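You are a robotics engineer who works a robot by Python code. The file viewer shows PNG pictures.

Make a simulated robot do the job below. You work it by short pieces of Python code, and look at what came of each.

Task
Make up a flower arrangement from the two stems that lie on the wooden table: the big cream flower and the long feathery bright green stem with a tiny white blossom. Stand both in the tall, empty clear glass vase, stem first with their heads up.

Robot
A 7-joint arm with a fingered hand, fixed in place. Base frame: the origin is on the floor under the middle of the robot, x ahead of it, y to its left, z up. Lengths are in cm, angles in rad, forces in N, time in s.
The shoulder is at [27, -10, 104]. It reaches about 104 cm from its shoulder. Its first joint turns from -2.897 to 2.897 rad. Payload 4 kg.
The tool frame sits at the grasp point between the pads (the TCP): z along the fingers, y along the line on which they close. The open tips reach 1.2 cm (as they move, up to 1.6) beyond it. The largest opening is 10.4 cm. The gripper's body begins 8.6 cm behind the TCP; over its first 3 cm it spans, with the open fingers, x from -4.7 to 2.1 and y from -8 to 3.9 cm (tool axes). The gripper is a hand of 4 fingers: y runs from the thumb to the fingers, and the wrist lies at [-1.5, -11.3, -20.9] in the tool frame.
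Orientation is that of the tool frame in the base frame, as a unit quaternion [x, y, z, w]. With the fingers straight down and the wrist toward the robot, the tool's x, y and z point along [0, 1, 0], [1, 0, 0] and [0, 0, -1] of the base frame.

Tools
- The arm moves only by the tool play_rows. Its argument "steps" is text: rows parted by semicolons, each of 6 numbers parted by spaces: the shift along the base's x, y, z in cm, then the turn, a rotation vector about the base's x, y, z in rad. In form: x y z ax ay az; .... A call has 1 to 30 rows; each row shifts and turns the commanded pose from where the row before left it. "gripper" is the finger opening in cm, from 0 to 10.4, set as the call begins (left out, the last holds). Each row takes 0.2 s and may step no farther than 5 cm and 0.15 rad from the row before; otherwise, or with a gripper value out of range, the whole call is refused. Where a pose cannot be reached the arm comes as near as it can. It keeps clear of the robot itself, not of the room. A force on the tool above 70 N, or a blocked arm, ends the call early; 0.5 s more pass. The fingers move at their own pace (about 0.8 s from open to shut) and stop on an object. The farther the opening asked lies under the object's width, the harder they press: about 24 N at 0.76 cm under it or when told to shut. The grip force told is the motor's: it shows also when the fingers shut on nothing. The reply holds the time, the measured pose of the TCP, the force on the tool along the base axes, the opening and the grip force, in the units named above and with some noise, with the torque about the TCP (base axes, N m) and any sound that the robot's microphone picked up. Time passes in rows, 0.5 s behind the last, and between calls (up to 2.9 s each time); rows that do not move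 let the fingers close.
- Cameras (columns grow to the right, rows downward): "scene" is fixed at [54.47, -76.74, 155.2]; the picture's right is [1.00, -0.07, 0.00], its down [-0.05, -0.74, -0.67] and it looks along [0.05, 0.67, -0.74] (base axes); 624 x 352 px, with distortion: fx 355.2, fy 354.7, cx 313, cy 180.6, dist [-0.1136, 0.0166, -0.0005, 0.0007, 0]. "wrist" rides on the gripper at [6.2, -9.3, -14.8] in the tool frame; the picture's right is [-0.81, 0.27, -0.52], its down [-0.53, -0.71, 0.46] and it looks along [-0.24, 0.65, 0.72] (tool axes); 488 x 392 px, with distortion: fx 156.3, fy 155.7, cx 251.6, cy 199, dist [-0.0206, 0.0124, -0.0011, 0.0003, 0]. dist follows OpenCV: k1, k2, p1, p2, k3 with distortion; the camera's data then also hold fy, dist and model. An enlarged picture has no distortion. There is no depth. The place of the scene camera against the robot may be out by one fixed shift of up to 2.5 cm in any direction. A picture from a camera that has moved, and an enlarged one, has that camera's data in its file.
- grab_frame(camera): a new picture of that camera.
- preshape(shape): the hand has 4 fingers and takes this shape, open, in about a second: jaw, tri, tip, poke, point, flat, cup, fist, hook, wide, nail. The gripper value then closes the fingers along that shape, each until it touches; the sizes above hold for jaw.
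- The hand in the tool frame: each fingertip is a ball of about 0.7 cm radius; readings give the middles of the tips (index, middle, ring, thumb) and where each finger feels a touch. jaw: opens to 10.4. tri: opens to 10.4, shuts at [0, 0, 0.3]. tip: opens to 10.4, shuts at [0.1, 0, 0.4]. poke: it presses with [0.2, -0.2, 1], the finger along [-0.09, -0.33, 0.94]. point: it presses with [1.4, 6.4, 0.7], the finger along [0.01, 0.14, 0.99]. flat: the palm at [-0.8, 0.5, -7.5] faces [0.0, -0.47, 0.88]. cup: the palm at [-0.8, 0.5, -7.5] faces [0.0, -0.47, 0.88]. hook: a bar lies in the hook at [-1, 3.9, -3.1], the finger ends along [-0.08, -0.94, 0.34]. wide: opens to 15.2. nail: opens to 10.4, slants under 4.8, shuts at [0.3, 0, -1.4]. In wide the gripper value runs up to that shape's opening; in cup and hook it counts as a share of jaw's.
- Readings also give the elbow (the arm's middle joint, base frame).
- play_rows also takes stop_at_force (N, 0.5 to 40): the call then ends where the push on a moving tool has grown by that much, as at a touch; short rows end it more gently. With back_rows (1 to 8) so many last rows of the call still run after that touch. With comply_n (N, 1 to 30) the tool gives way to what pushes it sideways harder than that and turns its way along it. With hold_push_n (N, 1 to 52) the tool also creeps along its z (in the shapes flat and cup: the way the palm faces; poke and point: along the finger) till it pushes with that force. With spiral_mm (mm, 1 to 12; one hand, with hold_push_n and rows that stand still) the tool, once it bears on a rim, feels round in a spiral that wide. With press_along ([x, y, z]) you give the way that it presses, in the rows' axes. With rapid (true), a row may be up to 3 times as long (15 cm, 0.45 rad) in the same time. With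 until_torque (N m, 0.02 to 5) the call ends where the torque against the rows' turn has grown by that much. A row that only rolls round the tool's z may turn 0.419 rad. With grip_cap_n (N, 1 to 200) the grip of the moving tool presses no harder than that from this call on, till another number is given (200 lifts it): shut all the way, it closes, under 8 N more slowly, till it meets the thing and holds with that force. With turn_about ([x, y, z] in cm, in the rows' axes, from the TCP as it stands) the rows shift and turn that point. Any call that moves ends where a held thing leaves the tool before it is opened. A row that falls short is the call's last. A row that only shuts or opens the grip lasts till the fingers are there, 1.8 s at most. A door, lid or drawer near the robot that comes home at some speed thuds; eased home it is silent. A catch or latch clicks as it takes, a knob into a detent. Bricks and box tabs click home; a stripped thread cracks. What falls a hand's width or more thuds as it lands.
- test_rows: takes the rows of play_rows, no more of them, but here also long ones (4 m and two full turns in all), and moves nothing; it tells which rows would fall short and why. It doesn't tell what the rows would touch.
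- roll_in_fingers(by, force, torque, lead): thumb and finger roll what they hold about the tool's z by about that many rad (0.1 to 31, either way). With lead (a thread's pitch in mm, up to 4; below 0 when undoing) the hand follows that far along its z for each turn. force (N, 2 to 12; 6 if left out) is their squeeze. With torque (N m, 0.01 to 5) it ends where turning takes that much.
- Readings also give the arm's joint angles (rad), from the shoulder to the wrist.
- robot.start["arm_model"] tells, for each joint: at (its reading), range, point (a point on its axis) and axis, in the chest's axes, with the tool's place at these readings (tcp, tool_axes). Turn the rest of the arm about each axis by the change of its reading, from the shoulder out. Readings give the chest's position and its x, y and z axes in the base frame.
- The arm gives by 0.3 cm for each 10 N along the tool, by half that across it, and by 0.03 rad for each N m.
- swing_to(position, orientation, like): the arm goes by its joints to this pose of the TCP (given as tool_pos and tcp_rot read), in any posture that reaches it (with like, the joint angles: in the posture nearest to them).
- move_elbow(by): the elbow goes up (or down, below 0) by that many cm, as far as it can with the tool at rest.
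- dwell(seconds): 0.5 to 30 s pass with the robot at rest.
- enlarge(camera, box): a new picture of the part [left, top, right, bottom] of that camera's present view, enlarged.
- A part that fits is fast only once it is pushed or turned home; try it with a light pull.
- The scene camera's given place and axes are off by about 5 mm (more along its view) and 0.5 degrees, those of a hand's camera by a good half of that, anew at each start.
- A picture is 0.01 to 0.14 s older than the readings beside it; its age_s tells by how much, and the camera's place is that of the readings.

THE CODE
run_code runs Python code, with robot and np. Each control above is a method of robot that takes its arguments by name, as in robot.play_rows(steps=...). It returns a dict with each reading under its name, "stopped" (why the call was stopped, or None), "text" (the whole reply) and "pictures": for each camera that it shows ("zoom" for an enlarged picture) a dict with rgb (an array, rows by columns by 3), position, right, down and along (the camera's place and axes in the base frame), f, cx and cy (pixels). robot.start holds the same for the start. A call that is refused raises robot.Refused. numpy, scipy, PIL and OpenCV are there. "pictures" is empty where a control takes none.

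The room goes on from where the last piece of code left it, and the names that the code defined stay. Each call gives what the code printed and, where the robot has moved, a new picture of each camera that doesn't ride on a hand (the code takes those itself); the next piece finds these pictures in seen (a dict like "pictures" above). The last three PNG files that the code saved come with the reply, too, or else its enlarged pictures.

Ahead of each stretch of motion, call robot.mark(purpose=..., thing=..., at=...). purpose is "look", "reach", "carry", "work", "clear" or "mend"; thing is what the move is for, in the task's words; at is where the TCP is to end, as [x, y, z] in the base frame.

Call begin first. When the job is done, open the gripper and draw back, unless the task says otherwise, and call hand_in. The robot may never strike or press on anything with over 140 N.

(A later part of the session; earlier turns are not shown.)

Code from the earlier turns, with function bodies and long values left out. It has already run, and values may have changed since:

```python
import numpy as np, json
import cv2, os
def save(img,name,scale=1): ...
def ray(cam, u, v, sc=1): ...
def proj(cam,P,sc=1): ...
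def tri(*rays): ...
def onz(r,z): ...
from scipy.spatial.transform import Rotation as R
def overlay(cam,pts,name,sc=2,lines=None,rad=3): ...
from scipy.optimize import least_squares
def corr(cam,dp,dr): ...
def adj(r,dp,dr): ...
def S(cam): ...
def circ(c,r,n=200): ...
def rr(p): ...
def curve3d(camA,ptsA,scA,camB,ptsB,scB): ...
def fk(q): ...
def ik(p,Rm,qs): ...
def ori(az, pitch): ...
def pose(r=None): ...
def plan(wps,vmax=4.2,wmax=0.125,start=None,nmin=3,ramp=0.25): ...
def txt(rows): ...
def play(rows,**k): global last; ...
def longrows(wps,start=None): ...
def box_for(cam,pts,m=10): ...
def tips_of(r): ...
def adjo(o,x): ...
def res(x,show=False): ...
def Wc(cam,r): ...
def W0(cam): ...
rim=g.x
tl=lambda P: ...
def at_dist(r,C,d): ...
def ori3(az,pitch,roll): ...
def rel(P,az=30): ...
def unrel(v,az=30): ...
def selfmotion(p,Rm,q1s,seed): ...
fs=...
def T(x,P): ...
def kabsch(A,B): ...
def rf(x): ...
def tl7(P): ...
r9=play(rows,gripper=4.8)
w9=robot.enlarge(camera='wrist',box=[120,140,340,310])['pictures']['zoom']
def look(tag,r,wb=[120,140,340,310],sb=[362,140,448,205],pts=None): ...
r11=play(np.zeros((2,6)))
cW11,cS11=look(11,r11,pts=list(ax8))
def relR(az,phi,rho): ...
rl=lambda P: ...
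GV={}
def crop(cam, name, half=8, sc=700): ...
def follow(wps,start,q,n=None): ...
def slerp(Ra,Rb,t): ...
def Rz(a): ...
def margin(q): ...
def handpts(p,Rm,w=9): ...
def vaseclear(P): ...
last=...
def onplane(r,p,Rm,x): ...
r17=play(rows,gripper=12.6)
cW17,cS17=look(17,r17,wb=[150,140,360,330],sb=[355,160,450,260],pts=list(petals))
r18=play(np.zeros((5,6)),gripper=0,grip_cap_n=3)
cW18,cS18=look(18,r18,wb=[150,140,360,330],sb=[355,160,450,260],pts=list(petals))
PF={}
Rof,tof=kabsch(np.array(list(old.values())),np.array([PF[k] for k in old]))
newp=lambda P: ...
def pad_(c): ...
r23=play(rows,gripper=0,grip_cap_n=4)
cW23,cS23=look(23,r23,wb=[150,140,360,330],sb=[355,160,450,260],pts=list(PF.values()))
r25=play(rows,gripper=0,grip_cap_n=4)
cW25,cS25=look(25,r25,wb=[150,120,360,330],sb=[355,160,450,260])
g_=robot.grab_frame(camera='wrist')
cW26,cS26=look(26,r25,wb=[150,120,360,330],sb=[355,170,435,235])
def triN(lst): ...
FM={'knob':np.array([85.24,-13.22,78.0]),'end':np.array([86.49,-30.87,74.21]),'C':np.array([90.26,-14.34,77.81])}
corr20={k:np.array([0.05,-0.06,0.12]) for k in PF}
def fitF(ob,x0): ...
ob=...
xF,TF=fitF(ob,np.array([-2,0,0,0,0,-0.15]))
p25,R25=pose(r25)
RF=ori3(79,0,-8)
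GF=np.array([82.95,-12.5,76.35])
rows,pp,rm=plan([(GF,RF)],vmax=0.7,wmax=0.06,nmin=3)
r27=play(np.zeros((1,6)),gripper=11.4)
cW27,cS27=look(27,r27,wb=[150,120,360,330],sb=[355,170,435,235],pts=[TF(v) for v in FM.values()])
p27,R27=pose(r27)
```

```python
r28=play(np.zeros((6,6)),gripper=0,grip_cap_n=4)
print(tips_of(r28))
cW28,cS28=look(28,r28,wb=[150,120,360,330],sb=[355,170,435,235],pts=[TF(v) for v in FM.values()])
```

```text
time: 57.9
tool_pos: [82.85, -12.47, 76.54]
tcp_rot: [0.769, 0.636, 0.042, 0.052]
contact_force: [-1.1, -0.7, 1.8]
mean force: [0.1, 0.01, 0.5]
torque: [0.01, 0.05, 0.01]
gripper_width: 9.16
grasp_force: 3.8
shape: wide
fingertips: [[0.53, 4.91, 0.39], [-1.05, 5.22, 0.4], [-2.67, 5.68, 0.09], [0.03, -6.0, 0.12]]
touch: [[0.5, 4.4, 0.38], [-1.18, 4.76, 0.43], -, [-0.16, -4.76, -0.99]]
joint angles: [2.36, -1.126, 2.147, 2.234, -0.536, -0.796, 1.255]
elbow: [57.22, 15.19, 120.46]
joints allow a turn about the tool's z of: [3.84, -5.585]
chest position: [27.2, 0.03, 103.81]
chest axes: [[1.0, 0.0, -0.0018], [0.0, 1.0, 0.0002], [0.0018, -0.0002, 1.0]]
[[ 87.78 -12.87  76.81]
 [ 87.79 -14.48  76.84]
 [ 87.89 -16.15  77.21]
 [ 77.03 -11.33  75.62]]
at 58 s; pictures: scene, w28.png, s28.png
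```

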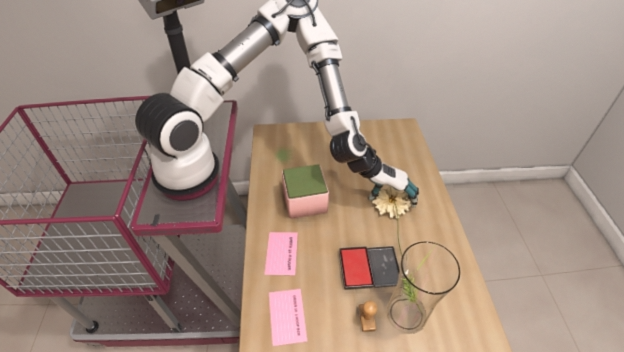

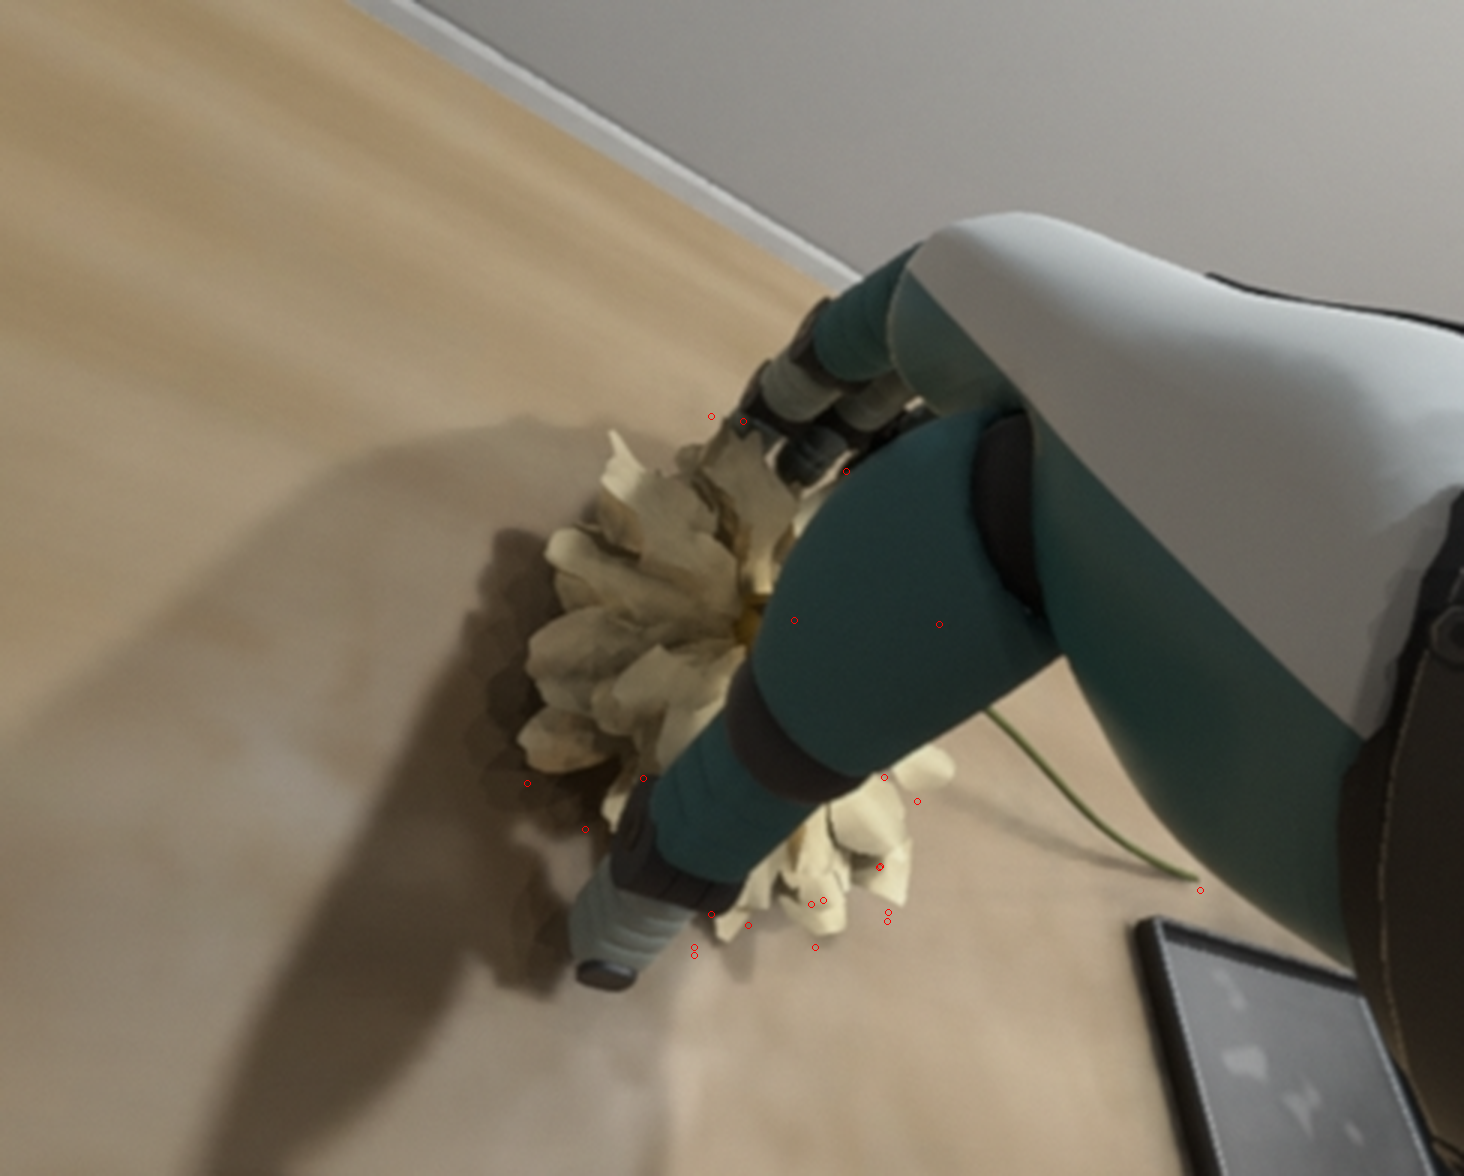

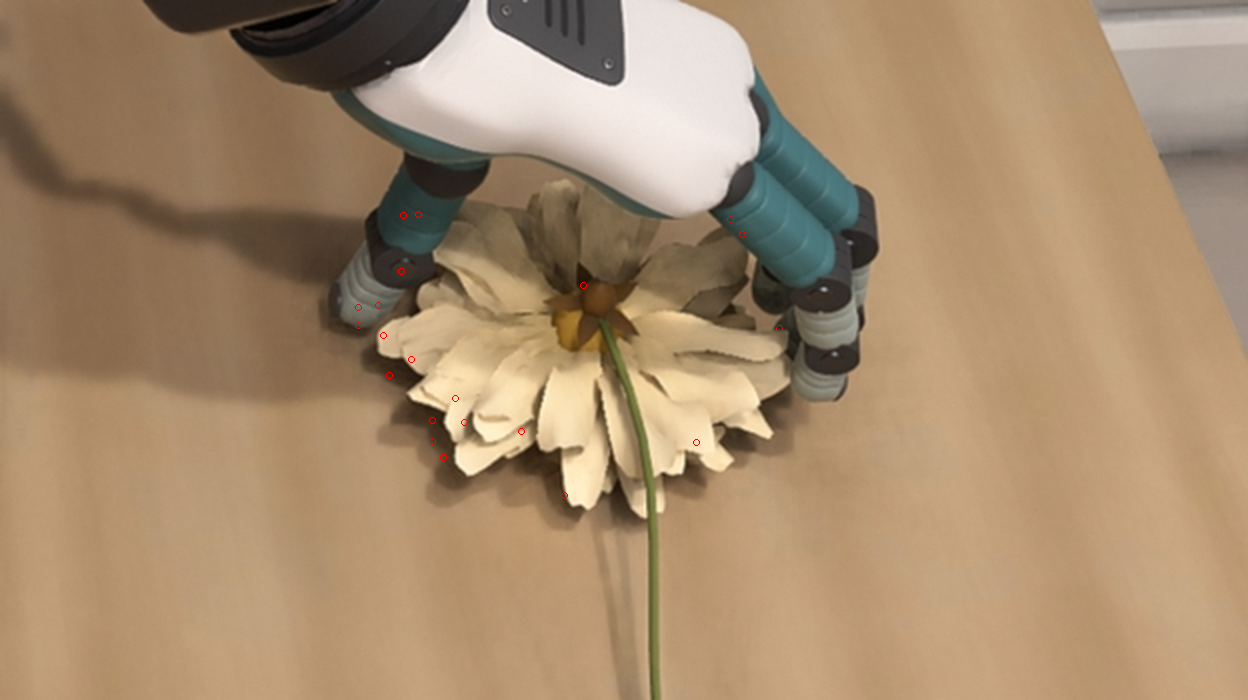

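```python
for nm,cam,r_,uv in [('free -7.07',cW17,r17,(630,905)),('grip1 3N',cW18,r18,(620,833)),('grip2 4.5N',cW23,r23,(618,835)),('free -6.44',cW27,r27,(632,915)),('grip3 3.8N',cW28,r28,(640,835)),('green 2N',cW11,r11,(825,750)),('green free',Wc(w9,r9),r9,(812,800))]:
    p_,R_=pose(r_); ip=onplane(ray(cam,*uv,3),p_,R_,0.85); tip=np.array(r_['fingertips'][3])
    print(nm,'IP',ip,'tip',tip,'slant',round(np.degrees(np.arctan2(ip[1]-tip[1],tip[2]-ip[2]))),'len',round(np.hypot(ip[1]-tip[1],tip[2]-ip[2]),2))
for nm,cam,r_,uv in [('free -6.44',cS27,r27,(352,260)),('grip3',cS28,r28,(400,265))]:
    p_,R_=pose(r_); ip=onplane(ray(cam,*uv,2),p_,R_,-0.85); tip=np.array(r_['fingertips'][3])
    print(nm,'IP',ip,'slant',round(np.degrees(np.arctan2(ip[1]-tip[1],tip[2]-ip[2]))))
w_=robot.enlarge(camera='wrist',box=[215,235,295,315])['pictures']['zoom']; s_=robot.enlarge(camera='scene',box=[362,178,402,206])['pictures']['zoom']
p28,R28=pose(r28); tp=[p28+R28@np.array(v) for v in (r28['fingertips'][3],[-0.16,-4.76,-0.99])]
overlay(Wc(w_,r28),tp,'wt.png'); overlay(S(s_),tp,'st.png')
```

```text
free -7.07 IP [ 0.85 -6.51 -2.6 ] tip [ 0.11 -7.07 -0.53] slant 15 len 2.15
grip1 3N IP [ 0.85 -5.55 -1.58] tip [ 0.05 -5.94  0.09] slant 13 len 1.72
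grip2 4.5N IP [ 0.85 -5.64 -1.69] tip [-0.06 -6.34 -0.03] slant 23 len 1.8
free -6.44 IP [ 0.85 -6.41 -2.41] tip [-0.02 -6.44 -0.14] slant 1 len 2.27
grip3 3.8N IP [ 0.85 -5.15 -1.66] tip [ 0.03 -6.    0.12] slant 26 len 1.97
green 2N IP [ 0.85 -3.28 -1.66] tip [ 0.05 -2.3   0.26] slant -27 len 2.16
green free IP [ 0.85 -4.04 -1.79] tip [ 0.   -3.22  0.17] slant -23 len 2.13
free -6.44 IP [-0.85 -6.26 -2.35] slant 5
grip3 IP [-0.85 -4.91 -2.03] slant 27
at 58 s; pictures: wt.png, st.png
```

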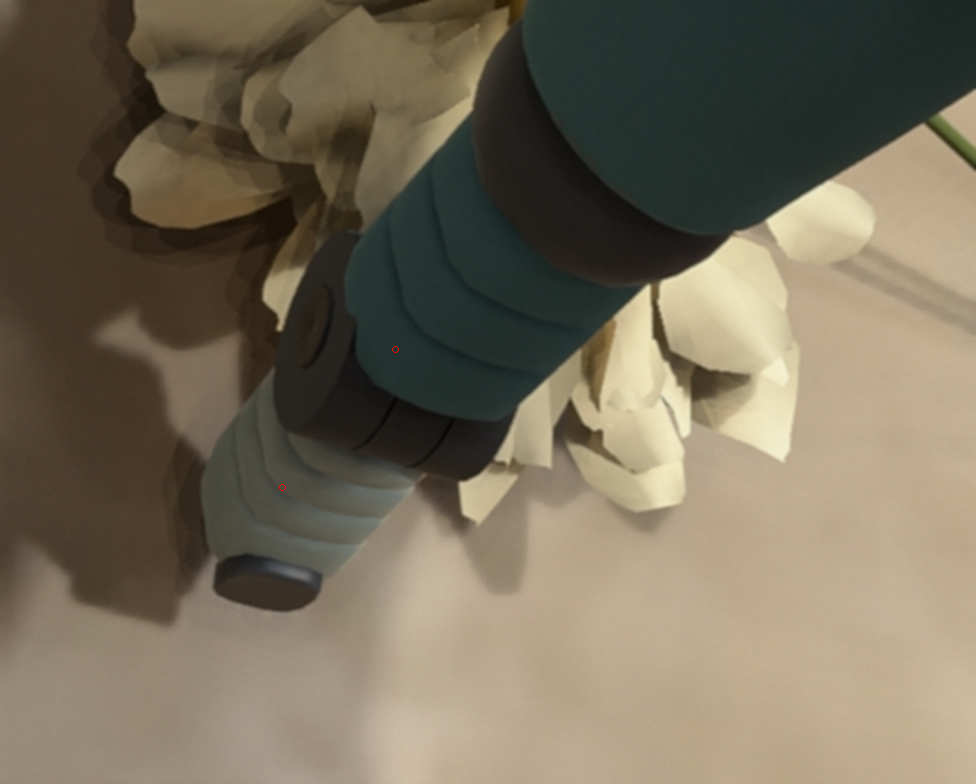

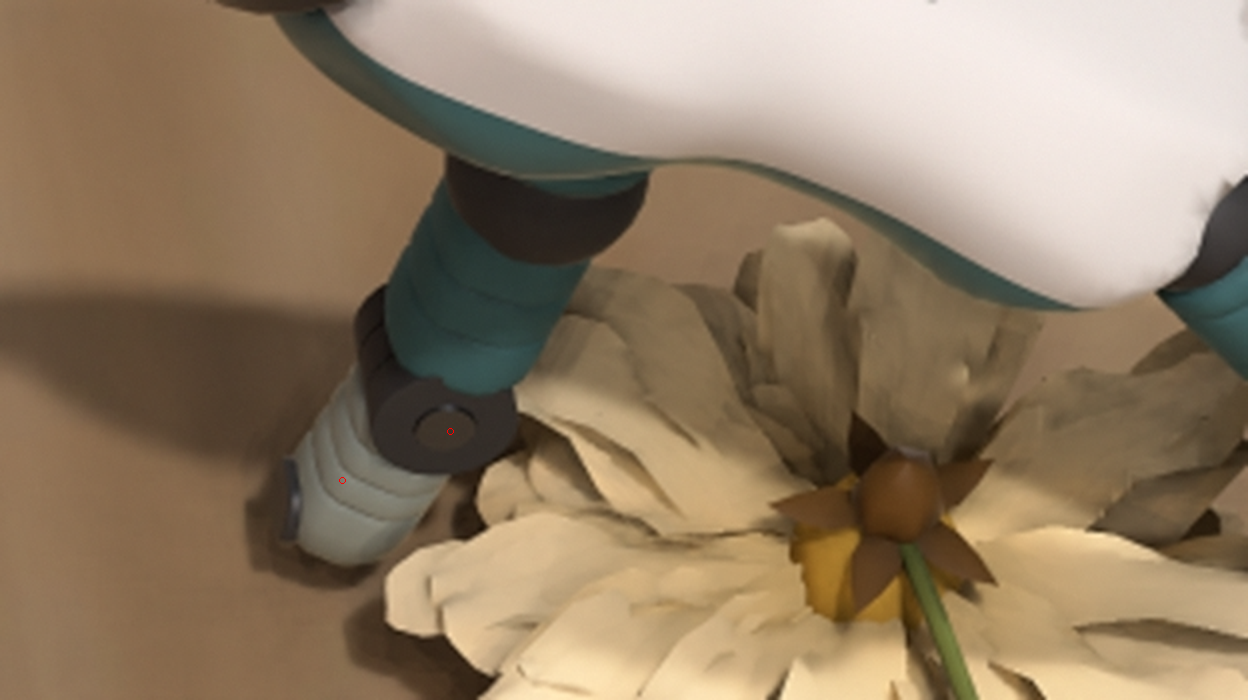

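```python
robot.mark(purpose='carry',thing='the big cream flower',at=list(rim[:3]+[0,0,4]))
rows,pp,rm=plan([(p28+[0,0,3],R28)],vmax=0.7,nmin=5)
r29=play(rows); p29,R29=pose(r29)
cW29,cS29=look(29,r29,wb=[150,120,360,330],sb=[355,160,450,260])
```

```text
time: 59.4
tool_pos: [82.97, -12.46, 79.35]
tcp_rot: [0.769, 0.636, 0.042, 0.052]
contact_force: [1.6, -0.1, 0.1]
torque: [0.0, -0.01, 0.0]
gripper_width: 8.96
grasp_force: 3.6
shape: wide
fingertips: [[0.58, 4.61, 0.46], [-1.07, 5.09, 0.35], [-2.67, 5.68, 0.09], [0.0, -5.63, 0.26]]
touch: [[0.49, 4.24, 0.44], [-1.21, 4.55, 0.4], -, [-0.12, -4.67, -0.8]]
joint angles: [2.347, -1.051, 2.117, 2.246, -0.602, -0.756, 1.262]
elbow: [55.85, 14.7, 123.37]
joints allow a turn about the tool's z of: [3.84, -5.934]
chest position: [27.21, 0.02, 103.81]
chest axes: [[1.0, 0.0, -0.0018], [0.0, 1.0, 0.0002], [0.0018, -0.0002, 1.0]]
at 59 s; pictures: scene, w29.png, s29.png
```

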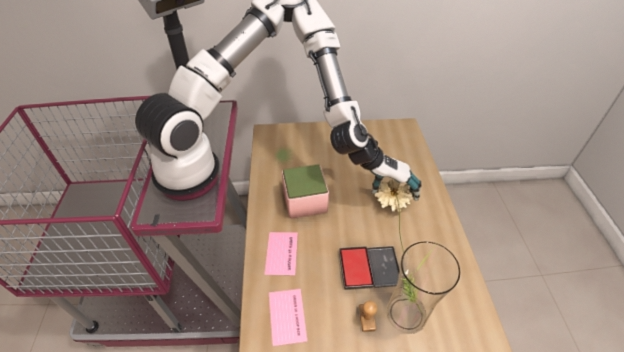

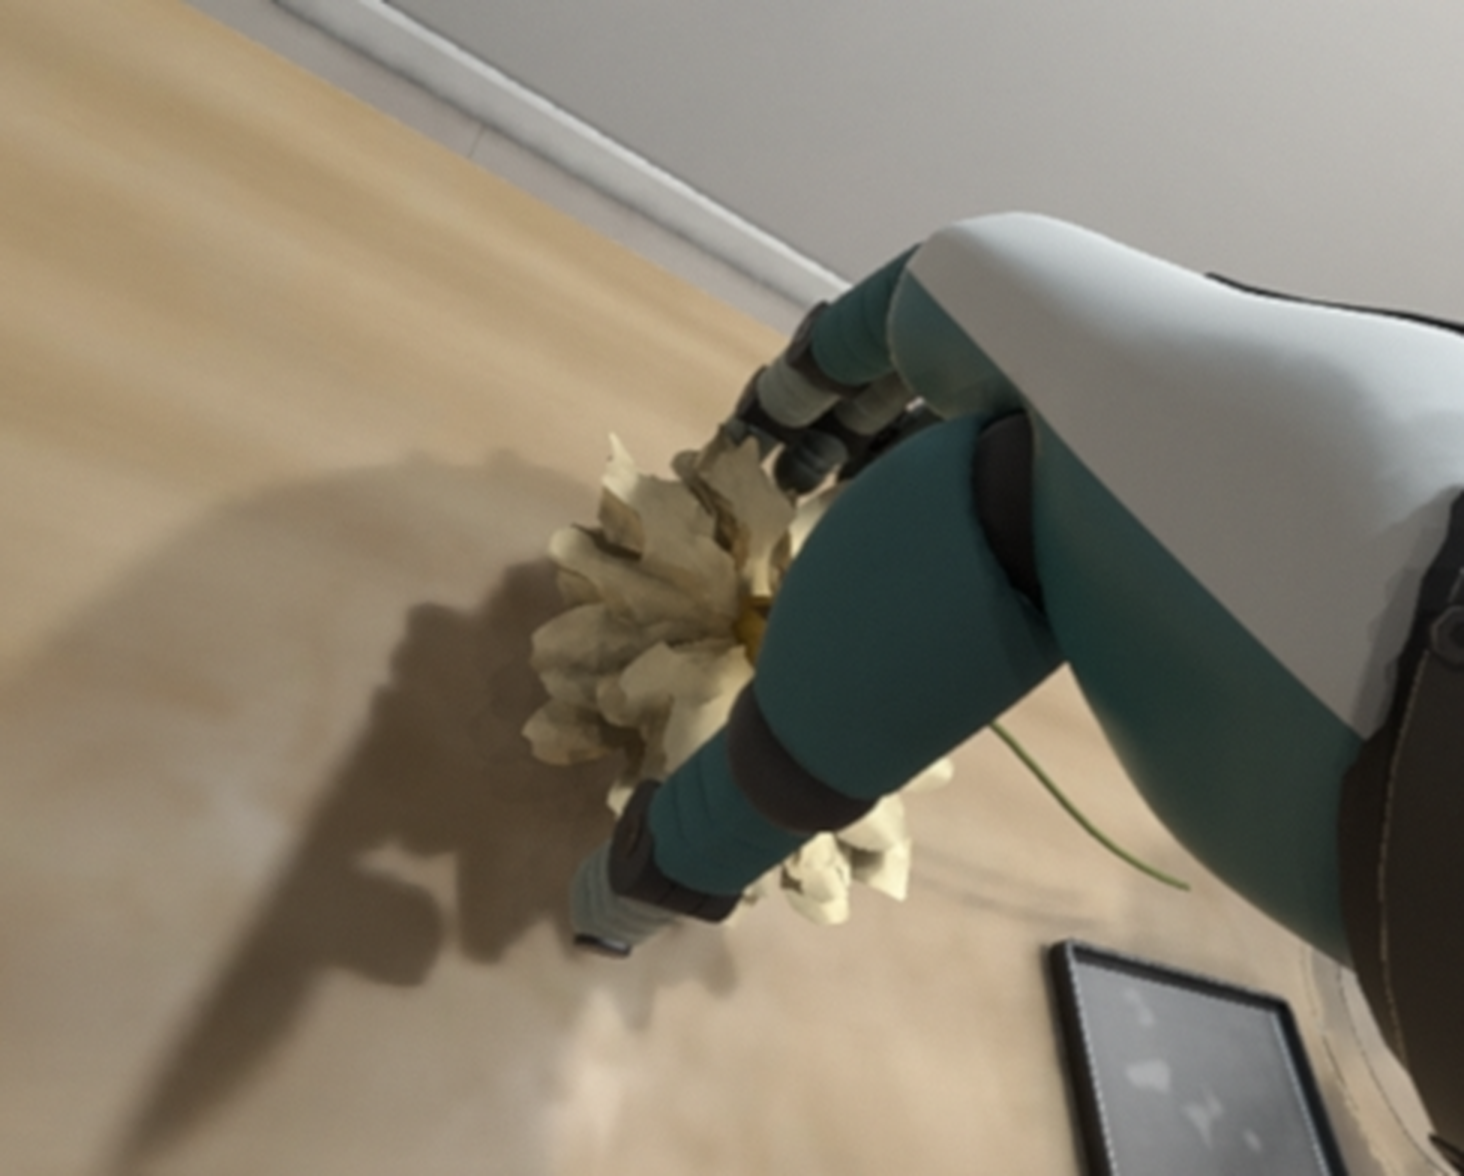

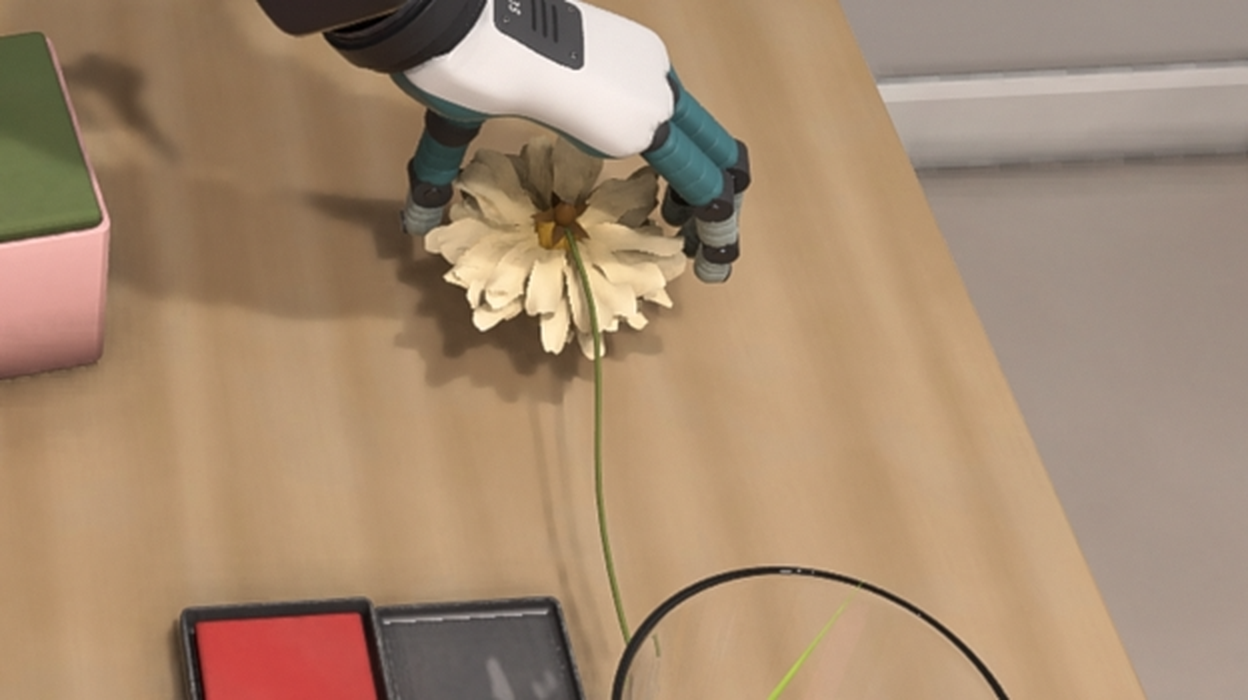

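```python
r30=play(np.zeros((3,6))); p30,R30=pose(r30)
cW30,cS30=look(30,r30,wb=[150,120,360,330],sb=[355,160,450,260])
def shift(a,b,box):
    l,t_,r_,b_=box; A=cv2.cvtColor(a,cv2.COLOR_RGB2GRAY)[t_:b_,l:r_].astype(np.float32); B=cv2.cvtColor(b,cv2.COLOR_RGB2GRAY)[t_:b_,l:r_].astype(np.float32)
    return np.round(cv2.phaseCorrelate(A,B)[0],2)
for bx in ([175,170,245,255],[262,250,325,312],[330,235,410,305]): print(shift(cW29['rgb'],cW30['rgb'],bx))
```

```text
time: 60.0
tool_pos: [82.97, -12.46, 79.34]
tcp_rot: [0.769, 0.636, 0.042, 0.052]
contact_force: [1.3, 0.0, -0.5]
mean force: [0.13, -0.46, -0.13]
torque: [-0.02, 0.02, 0.02]
gripper_width: 9.0
grasp_force: 4.1
shape: wide
fingertips: [[0.59, 4.63, 0.43], [-1.07, 5.09, 0.35], [-2.67, 5.68, 0.09], [0.09, -5.54, 0.28]]
touch: [[0.5, 4.1, 0.43], [-1.17, 4.43, 0.42], -, [-0.07, -4.43, -0.87]]
joint angles: [2.349, -1.051, 2.117, 2.246, -0.602, -0.756, 1.262]
elbow: [55.85, 14.7, 123.37]
joints allow a turn about the tool's z of: [3.84, -5.934]
chest position: [27.21, 0.02, 103.81]
chest axes: [[1.0, 0.0, -0.0018], [0.0, 1.0, 0.0003], [0.0018, -0.0003, 1.0]]
[-0.28  0.15]
[ 1.55 -1.16]
[-0.56 -2.15]
at 60 s; pictures: scene, w30.png, s30.png
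```

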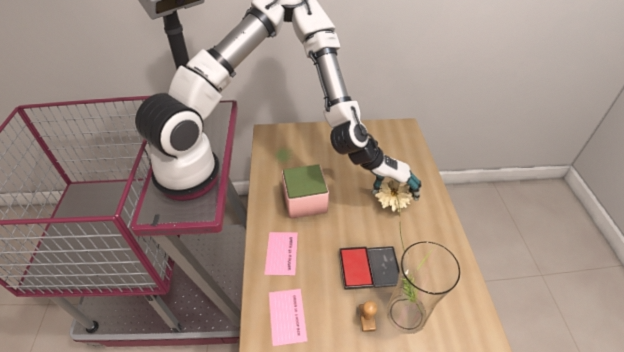

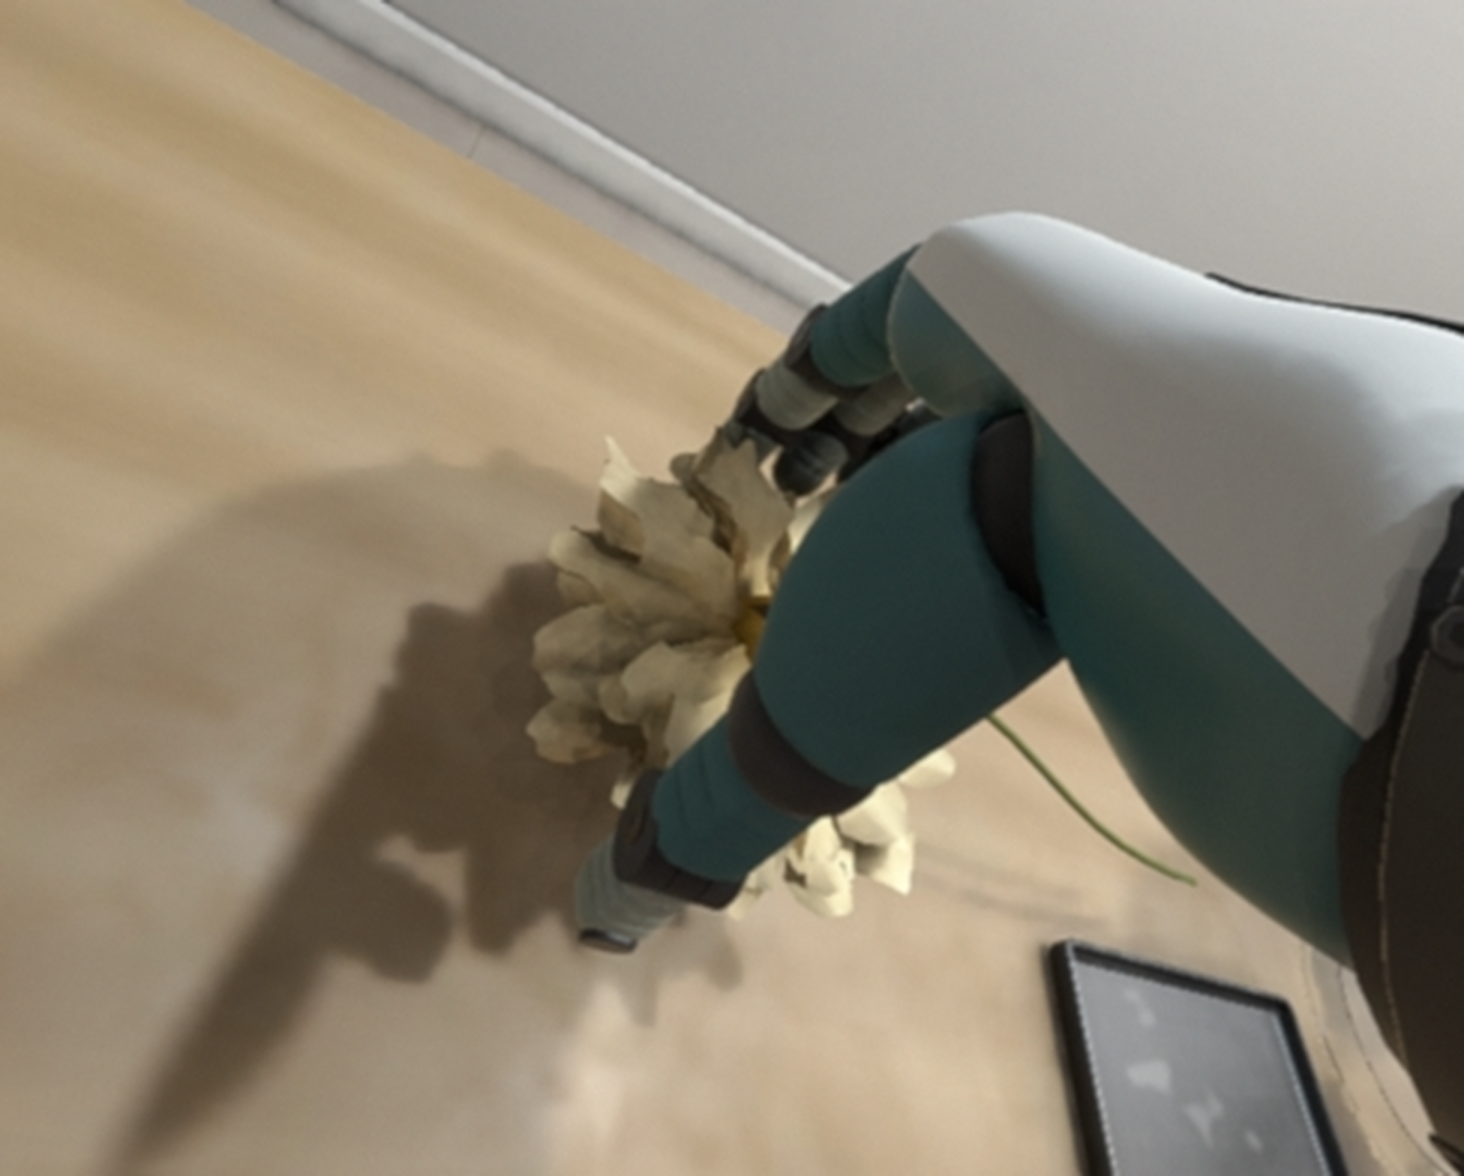

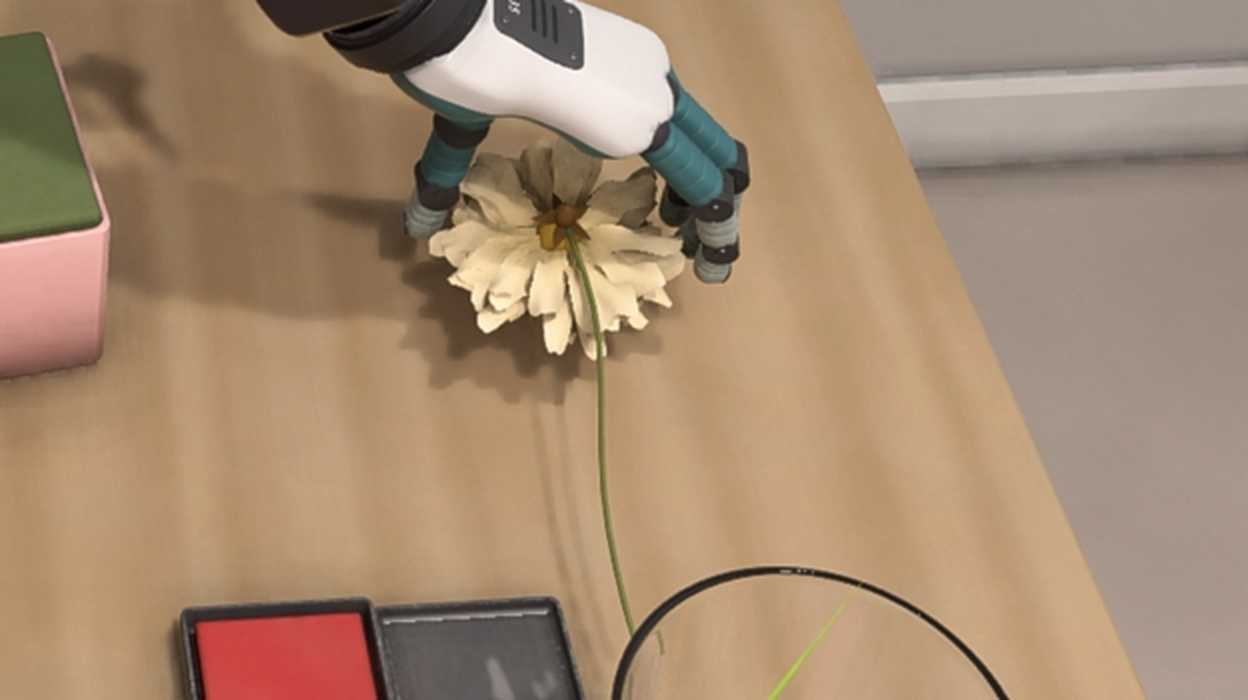

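```python
def track(a,b,pt,sc,h=10):
    # subpixel match of a patch round pt (given at scale sc)
    u,v=(pt[0]+0.5)/sc-0.5,(pt[1]+0.5)/sc-0.5
    A=cv2.cvtColor(a,cv2.COLOR_RGB2GRAY);B=cv2.cvtColor(b,cv2.COLOR_RGB2GRAY)
    B=np.clip(B*(A[180:300,170:330].mean()/B[180:300,170:330].mean()),0,255).astype(np.uint8)
    p1,st,_=cv2.calcOpticalFlowPyrLK(A,B,np.float32([[u,v]]),None,winSize=(2*h+1,2*h+1),maxLevel=1)
    return tuple((p1[0]+0.5)*sc-0.5)
s29={'knob':(565,213),'M':(426,249),'N':(446,276),'J':(482,330),'C':(683,239),'I':(555,354),'end':(659,655)}
w29={'N':(833,922),'J':(905,898),'end':(1189,887),'B':(724,425),'Ql':(609,795)}
for nm,cs_,cw_,r_,fl in(('29',cS29,cW29,r29,0),('30',cS30,cW30,r30,1)):
    ob=[(k,ray(cs_,*(track(cS29['rgb'],cS30['rgb'],v,2,7) if fl else v),2)) for k,v in s29.items() if k!='end']+[(k,ray(cw_,*(track(cW29['rgb'],cW30['rgb'],v,3,6) if fl else v),3)) for k,v in w29.items()]
    xF,TF=fitF(ob,np.array([-2,0,3,0,0,-0.1])); p_,R_=pose(r_)
    for k in('M','Q','knob','B2','C','end'): print(nm,k,(TF(FM[k])-p_)@R_)
```

```text
[-2.32 -0.59  2.83] [ 0.63 -0.47 -6.99] [0.22 0.39 0.2  0.21 0.68 0.07 0.07 0.14 0.12 0.27 0.26]
29 M [-1.78 -5.55 -0.28]
29 Q [ 0.74 -3.92 -1.94]
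29 knob [-1.38  0.36 -1.44]
29 B2 [ 0.89  4.62 -0.92]
29 C [-2.16  5.38 -0.6 ]
29 end [-18.86   2.26   2.86]
[-2.22 -0.63  2.79] [ 0.96  0.12 -6.31] [0.31 0.48 0.22 0.21 0.85 0.12 0.11 0.17 0.12 0.37 0.31]
30 M [-1.87 -5.43 -0.29]
30 Q [ 0.66 -3.82 -1.95]
30 knob [-1.41  0.48 -1.39]
30 B2 [ 0.91  4.71 -0.84]
30 C [-2.13  5.5  -0.49]
30 end [-18.84   2.53   3.03]
at 60 s; pictures: none, as the robot has not moved
```

```python
fp={k:(TF(FM[k])-p30)@R30 for k in FM}; fp['c']=(TF([85.05,-13.0,76.3])-p30)@R30
for i in (2,4,6): fp[f's{i}']=(TF(fs[i]+[0,-0.2,0.3])-p30)@R30
azV=-36; fdir=np.array([np.cos(np.radians(azV)),np.sin(np.radians(azV)),0]); ydir=ori(azV,90)[:,1]
fl=lambda P:np.array([(P-rim[:3])@fdir,(P-rim[:3])@ydir,P[2]-rim[2]])
RV=ori(azV,86.5)
def tcp_for(h,Rm=None,f_=0.4,y_=0.0): return rim[:3]+f_*fdir+y_*ydir+[0,0,h]-(RV if Rm is None else Rm)@fp['c']
PV=tcp_for(2.8)
for k,v in fp.items(): print(k,v,fl(PV+RV@v))
print({k:fl(v) for k,v in GV.items()})
RVa=ori(azV,84); PVa=tcp_for(20.5,RVa)
w=[([83,-12.7,86],slerp(R30,RVa,0.09)),([82.5,-18,103],slerp(R30,RVa,0.45)),([81,-33,116],slerp(R30,RVa,0.85)),(PVa,RVa)]
rows,pp,rm=plan(w,vmax=3.4,wmax=0.105); print(len(rows))
ends=np.array([p_+r_@fp['end'] for p_,r_ in zip(pp,rm)])
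q=np.array(last['joint angles'])
for p_,r_,e_ in zip(pp,rm,ends):
    q,e=ik(p_,r_,q); print(p_,e_,round(np.linalg.norm(e_[:2]-rim[:2]),1),q,round(e,2))
if len(rows)<=28:
    ex=longrows([(PV,RV),(PV-8*fdir+[0,0,3],RV)],start=(PVa,RVa))
    print(robot.test_rows(steps=txt(np.r_[rows,ex]))['text'])
```

```text
knob [-1.41  0.48 -1.39] [-1.26  0.44  2.67]
end [-18.84   2.53   3.03] [  2.09   2.49 -15.  ]
C [-2.13  5.5  -0.49] [-0.41  5.45  1.9 ]
M [-1.87 -5.43 -0.29] [-0.19 -5.48  2.14]
Mb [-1.61 -5.41 -0.72] [-0.6  -5.46  2.43]
Mu [-2.52 -4.73 -0.63] [-0.56 -4.77  1.51]
Mu2 [-1.67 -4.89 -0.86] [-0.75 -4.94  2.37]
N [-3.92 -4.56 -0.59] [-0.62 -4.61  0.12]
Nu [-3.53 -4.   -0.8 ] [-0.8  -4.04  0.52]
K [-4.58 -3.46  0.46] [ 0.39 -3.5  -0.61]
J [-5.97 -3.16  0.28] [ 0.13 -3.21 -1.99]
Jb [-5.73 -3.43 -0.07] [-0.21 -3.48 -1.72]
Ju [-5.23 -2.61 -0.24] [-0.34 -2.65 -1.21]
Ju2 [-4.83 -2.83 -0.76] [-0.84 -2.87 -0.79]
I [-6.2  -0.06  1.5 ] [ 1.33 -0.11 -2.29]
Iu [-5.7  -1.15 -0.47] [-0.6  -1.19 -1.67]
Q [ 0.66 -3.82 -1.95] [-1.69 -3.87  4.77]
Ql [ 0.54 -4.32  0.22] [ 0.47 -4.37  4.52]
Ql2 [ 1.98 -4.27 -0.48] [-0.14 -4.32  6.  ]
B [ 1.62  4.43 -0.69] [-0.37  4.38  5.65]
B2 [ 0.91  4.71 -0.84] [-0.57  4.66  4.95]
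H [-5.79  3.26 -0.19] [-0.32  3.21 -1.77]
c [-1.18  0.05  0.26] [0.4 0.  2.8]
s2 [-5.21  1.56 -0.58] [-0.68  1.51 -1.17]
s4 [-9.39  1.75  0.5 ] [ 0.14  1.7  -5.41]
s6 [-14.04   1.73   1.76] [  1.12   1.68 -10.13]
{'lb': array([-2.33,  0.98, -4.06]), 'lt': array([-0.91, -4.42,  0.91]), 'bl': array([-3.77,  1.5 , -3.35]), 'ls': array([  0.75,   0.79, -13.91]), 'end': array([  4.  ,  -0.58, -20.89])}
25
[ 82.97 -12.46  79.34] [ 82.29 -31.51  76.7 ] 14.1 [ 2.35 -1.06  2.12  2.24 -0.6  -0.75  1.27] 0.0
[ 82.98 -12.48  80.21] [ 82.02 -31.5   77.4 ] 14.0 [ 2.34 -1.04  2.11  2.25 -0.59 -0.75  1.27] 0.0
[ 82.98 -12.51  81.66] [ 81.57 -31.45  78.56] 14.0 [ 2.33 -1.01  2.09  2.27 -0.57 -0.74  1.28] 0.0
[ 82.99 -12.58  83.68] [ 80.96 -31.38  80.13] 14.0 [ 2.3  -0.98  2.07  2.29 -0.54 -0.73  1.29] 0.0
[ 83.   -12.71  86.15] [ 80.19 -31.29  82.01] 14.1 [ 2.27 -0.94  2.03  2.32 -0.51 -0.72  1.31] 0.0
[ 82.99 -12.99  88.9 ] [ 79.29 -31.22  83.97] 14.1 [ 2.23 -0.9   1.99  2.34 -0.45 -0.7   1.33] 0.0
[ 82.96 -13.45  91.72] [ 78.33 -31.18  85.83] 14.3 [ 2.18 -0.87  1.94  2.37 -0.39 -0.68  1.35] 0.0
[ 82.91 -14.06  94.22] [ 77.46 -31.19  87.33] 14.4 [ 2.14 -0.85  1.89  2.39 -0.31 -0.67  1.37] 0.0
[ 82.84 -14.81  96.48] [ 76.69 -31.23  88.55] 14.5 [ 2.1  -0.84  1.85  2.4  -0.24 -0.65  1.4 ] 0.0
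[ 82.76 -15.67  98.56] [ 76.04 -31.3   89.56] 14.6 [ 2.07 -0.84  1.8   2.42 -0.16 -0.64  1.43] 0.0
[ 82.65 -16.63 100.53] [ 75.51 -31.39  90.45] 14.6 [ 2.04 -0.85  1.76  2.42 -0.08 -0.62  1.46] 0.0
[ 82.54 -17.69 102.46] [ 75.12 -31.49  91.28] 14.6 [ 2.01 -0.86  1.73  2.42  0.   -0.59  1.5 ] 0.0
[ 82.4  -18.83 104.4 ] [ 74.86 -31.61  92.15] 14.6 [ 1.99 -0.88  1.69  2.42  0.08 -0.56  1.53] 0.0
[ 82.26 -20.07 106.35] [ 74.76 -31.78  93.05] 14.5 [ 1.97 -0.9   1.65  2.41  0.16 -0.52  1.57] 0.0
[ 82.1  -21.46 108.26] [ 74.81 -32.08  93.96] 14.2 [ 1.97 -0.92  1.62  2.4   0.23 -0.47  1.6 ] 0.0
[ 81.93 -23.04 110.1 ] [ 75.01 -32.56  94.87] 13.7 [ 1.97 -0.94  1.58  2.38  0.3  -0.43  1.64] 0.0
[ 81.74 -24.86 111.81] [ 75.33 -33.3   95.74] 12.9 [ 1.99 -0.97  1.55  2.35  0.37 -0.38  1.67] 0.0
[ 81.53 -26.96 113.35] [ 75.76 -34.35  96.54] 11.7 [ 2.01 -0.99  1.53  2.33  0.43 -0.33  1.7 ] 0.0
[ 81.31 -29.38 114.68] [ 76.28 -35.77  97.24] 10.2 [ 2.06 -1.01  1.51  2.3   0.49 -0.29  1.74] 0.0
[ 81.07 -32.17 115.76] [ 76.86 -37.64  97.79] 8.3 [ 2.11 -1.03  1.5   2.26  0.54 -0.25  1.77] 0.0
[ 80.81 -35.36 116.54] [ 77.48 -39.99  98.16] 5.8 [ 2.18 -1.04  1.5   2.23  0.59 -0.22  1.8 ] 0.0
[ 80.57 -38.41 117.02] [ 78.05 -42.36  98.35] 3.5 [ 2.26 -1.04  1.51  2.19  0.63 -0.2   1.83] 0.0
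[ 80.37 -41.03 117.31] [ 78.53 -44.47  98.47] 1.5 [ 2.32 -1.05  1.52  2.16  0.66 -0.19  1.86] 0.0
[ 80.21 -43.11 117.5 ] [ 78.92 -46.18  98.55] 1.2 [ 2.37 -1.05  1.53  2.13  0.68 -0.17  1.87] 0.0
[ 80.1  -44.6  117.63] [ 79.21 -47.41  98.61] 2.1 [ 2.4  -1.06  1.53  2.1   0.7  -0.15  1.89] 0.0
[ 80.03 -45.48 117.7 ] [ 79.39 -48.14  98.65] 2.8 [ 2.43 -1.06  1.54  2.09  0.71 -0.14  1.9 ] 0.0
every row is in reach
fingertips at the last pose, as now bent (base frame): [[71.1, -44.8, 103.6], [70.7, -45.1, 101.9], [70.1, -45.4, 100.3], [77.0, -36.6, 103.0]]
at 60 s; pictures: scene
```

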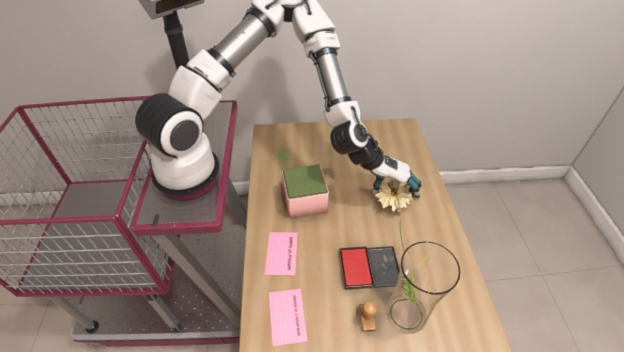

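```python
PVa=tcp_for(21.0,RVa,y_=-0.5)
w=[([83,-12.7,86],slerp(R30,RVa,0.09)),([82.5,-18,103.5],slerp(R30,RVa,0.45)),([81,-33,116.7],slerp(R30,RVa,0.85)),(PVa,RVa)]
rows,pp,rm=plan(w,vmax=3.4,wmax=0.105)
t=robot.test_rows(steps=txt(rows))['text']; assert t.startswith('every'),t
robot.mark(purpose='carry',thing='the big cream flower',at=list(PV))
r31=play(rows); p31,R31=pose(r31)
w_=robot.enlarge(camera='wrist',box=[200,130,488,392])['pictures']['zoom']; s_=robot.enlarge(camera='scene',box=[370,150,520,345])['pictures']['zoom']
cW31,cS31=Wc(w_,r31),S(s_)
pts=[p31+R31@fp[k] for k in('end','knob','M','C','N','J','B','s2','s4','s6')]
overlay(cW31,pts,'w31.png',sc=3,lines=[circ(rim[:3],rim[3])]); overlay(cS31,pts,'s31.png',sc=3,lines=[circ(rim[:3],rim[3])])
```

```text
time: 65.6
tool_pos: [80.49, -45.19, 118.17]
tcp_rot: [0.709, -0.23, 0.634, 0.207]
contact_force: [-0.6, -0.3, 0.1]
torque: [0.01, 0.0, 0.0]
gripper_width: 8.43
grasp_force: 3.9
shape: wide
fingertips: [[0.59, 4.31, 0.43], [-1.11, 4.73, 0.4], [-2.67, 5.68, 0.09], [0.06, -5.17, 0.37]]
touch: [[0.54, 3.86, 0.35], -, -, [-0.21, -4.52, -0.13]]
joint angles: [2.41, -1.011, 1.552, 2.084, 0.981, -0.164, 1.583]
elbow: [56.53, 11.01, 126.53]
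joints allow a turn about the tool's z of: [2.967, -2.269]
chest position: [27.21, -0.01, 103.81]
chest axes: [[1.0, 0.0, -0.0018], [0.0, 1.0, 0.0006], [0.0018, -0.0006, 1.0]]
at 66 s; pictures: scene, w31.png, s31.png
```

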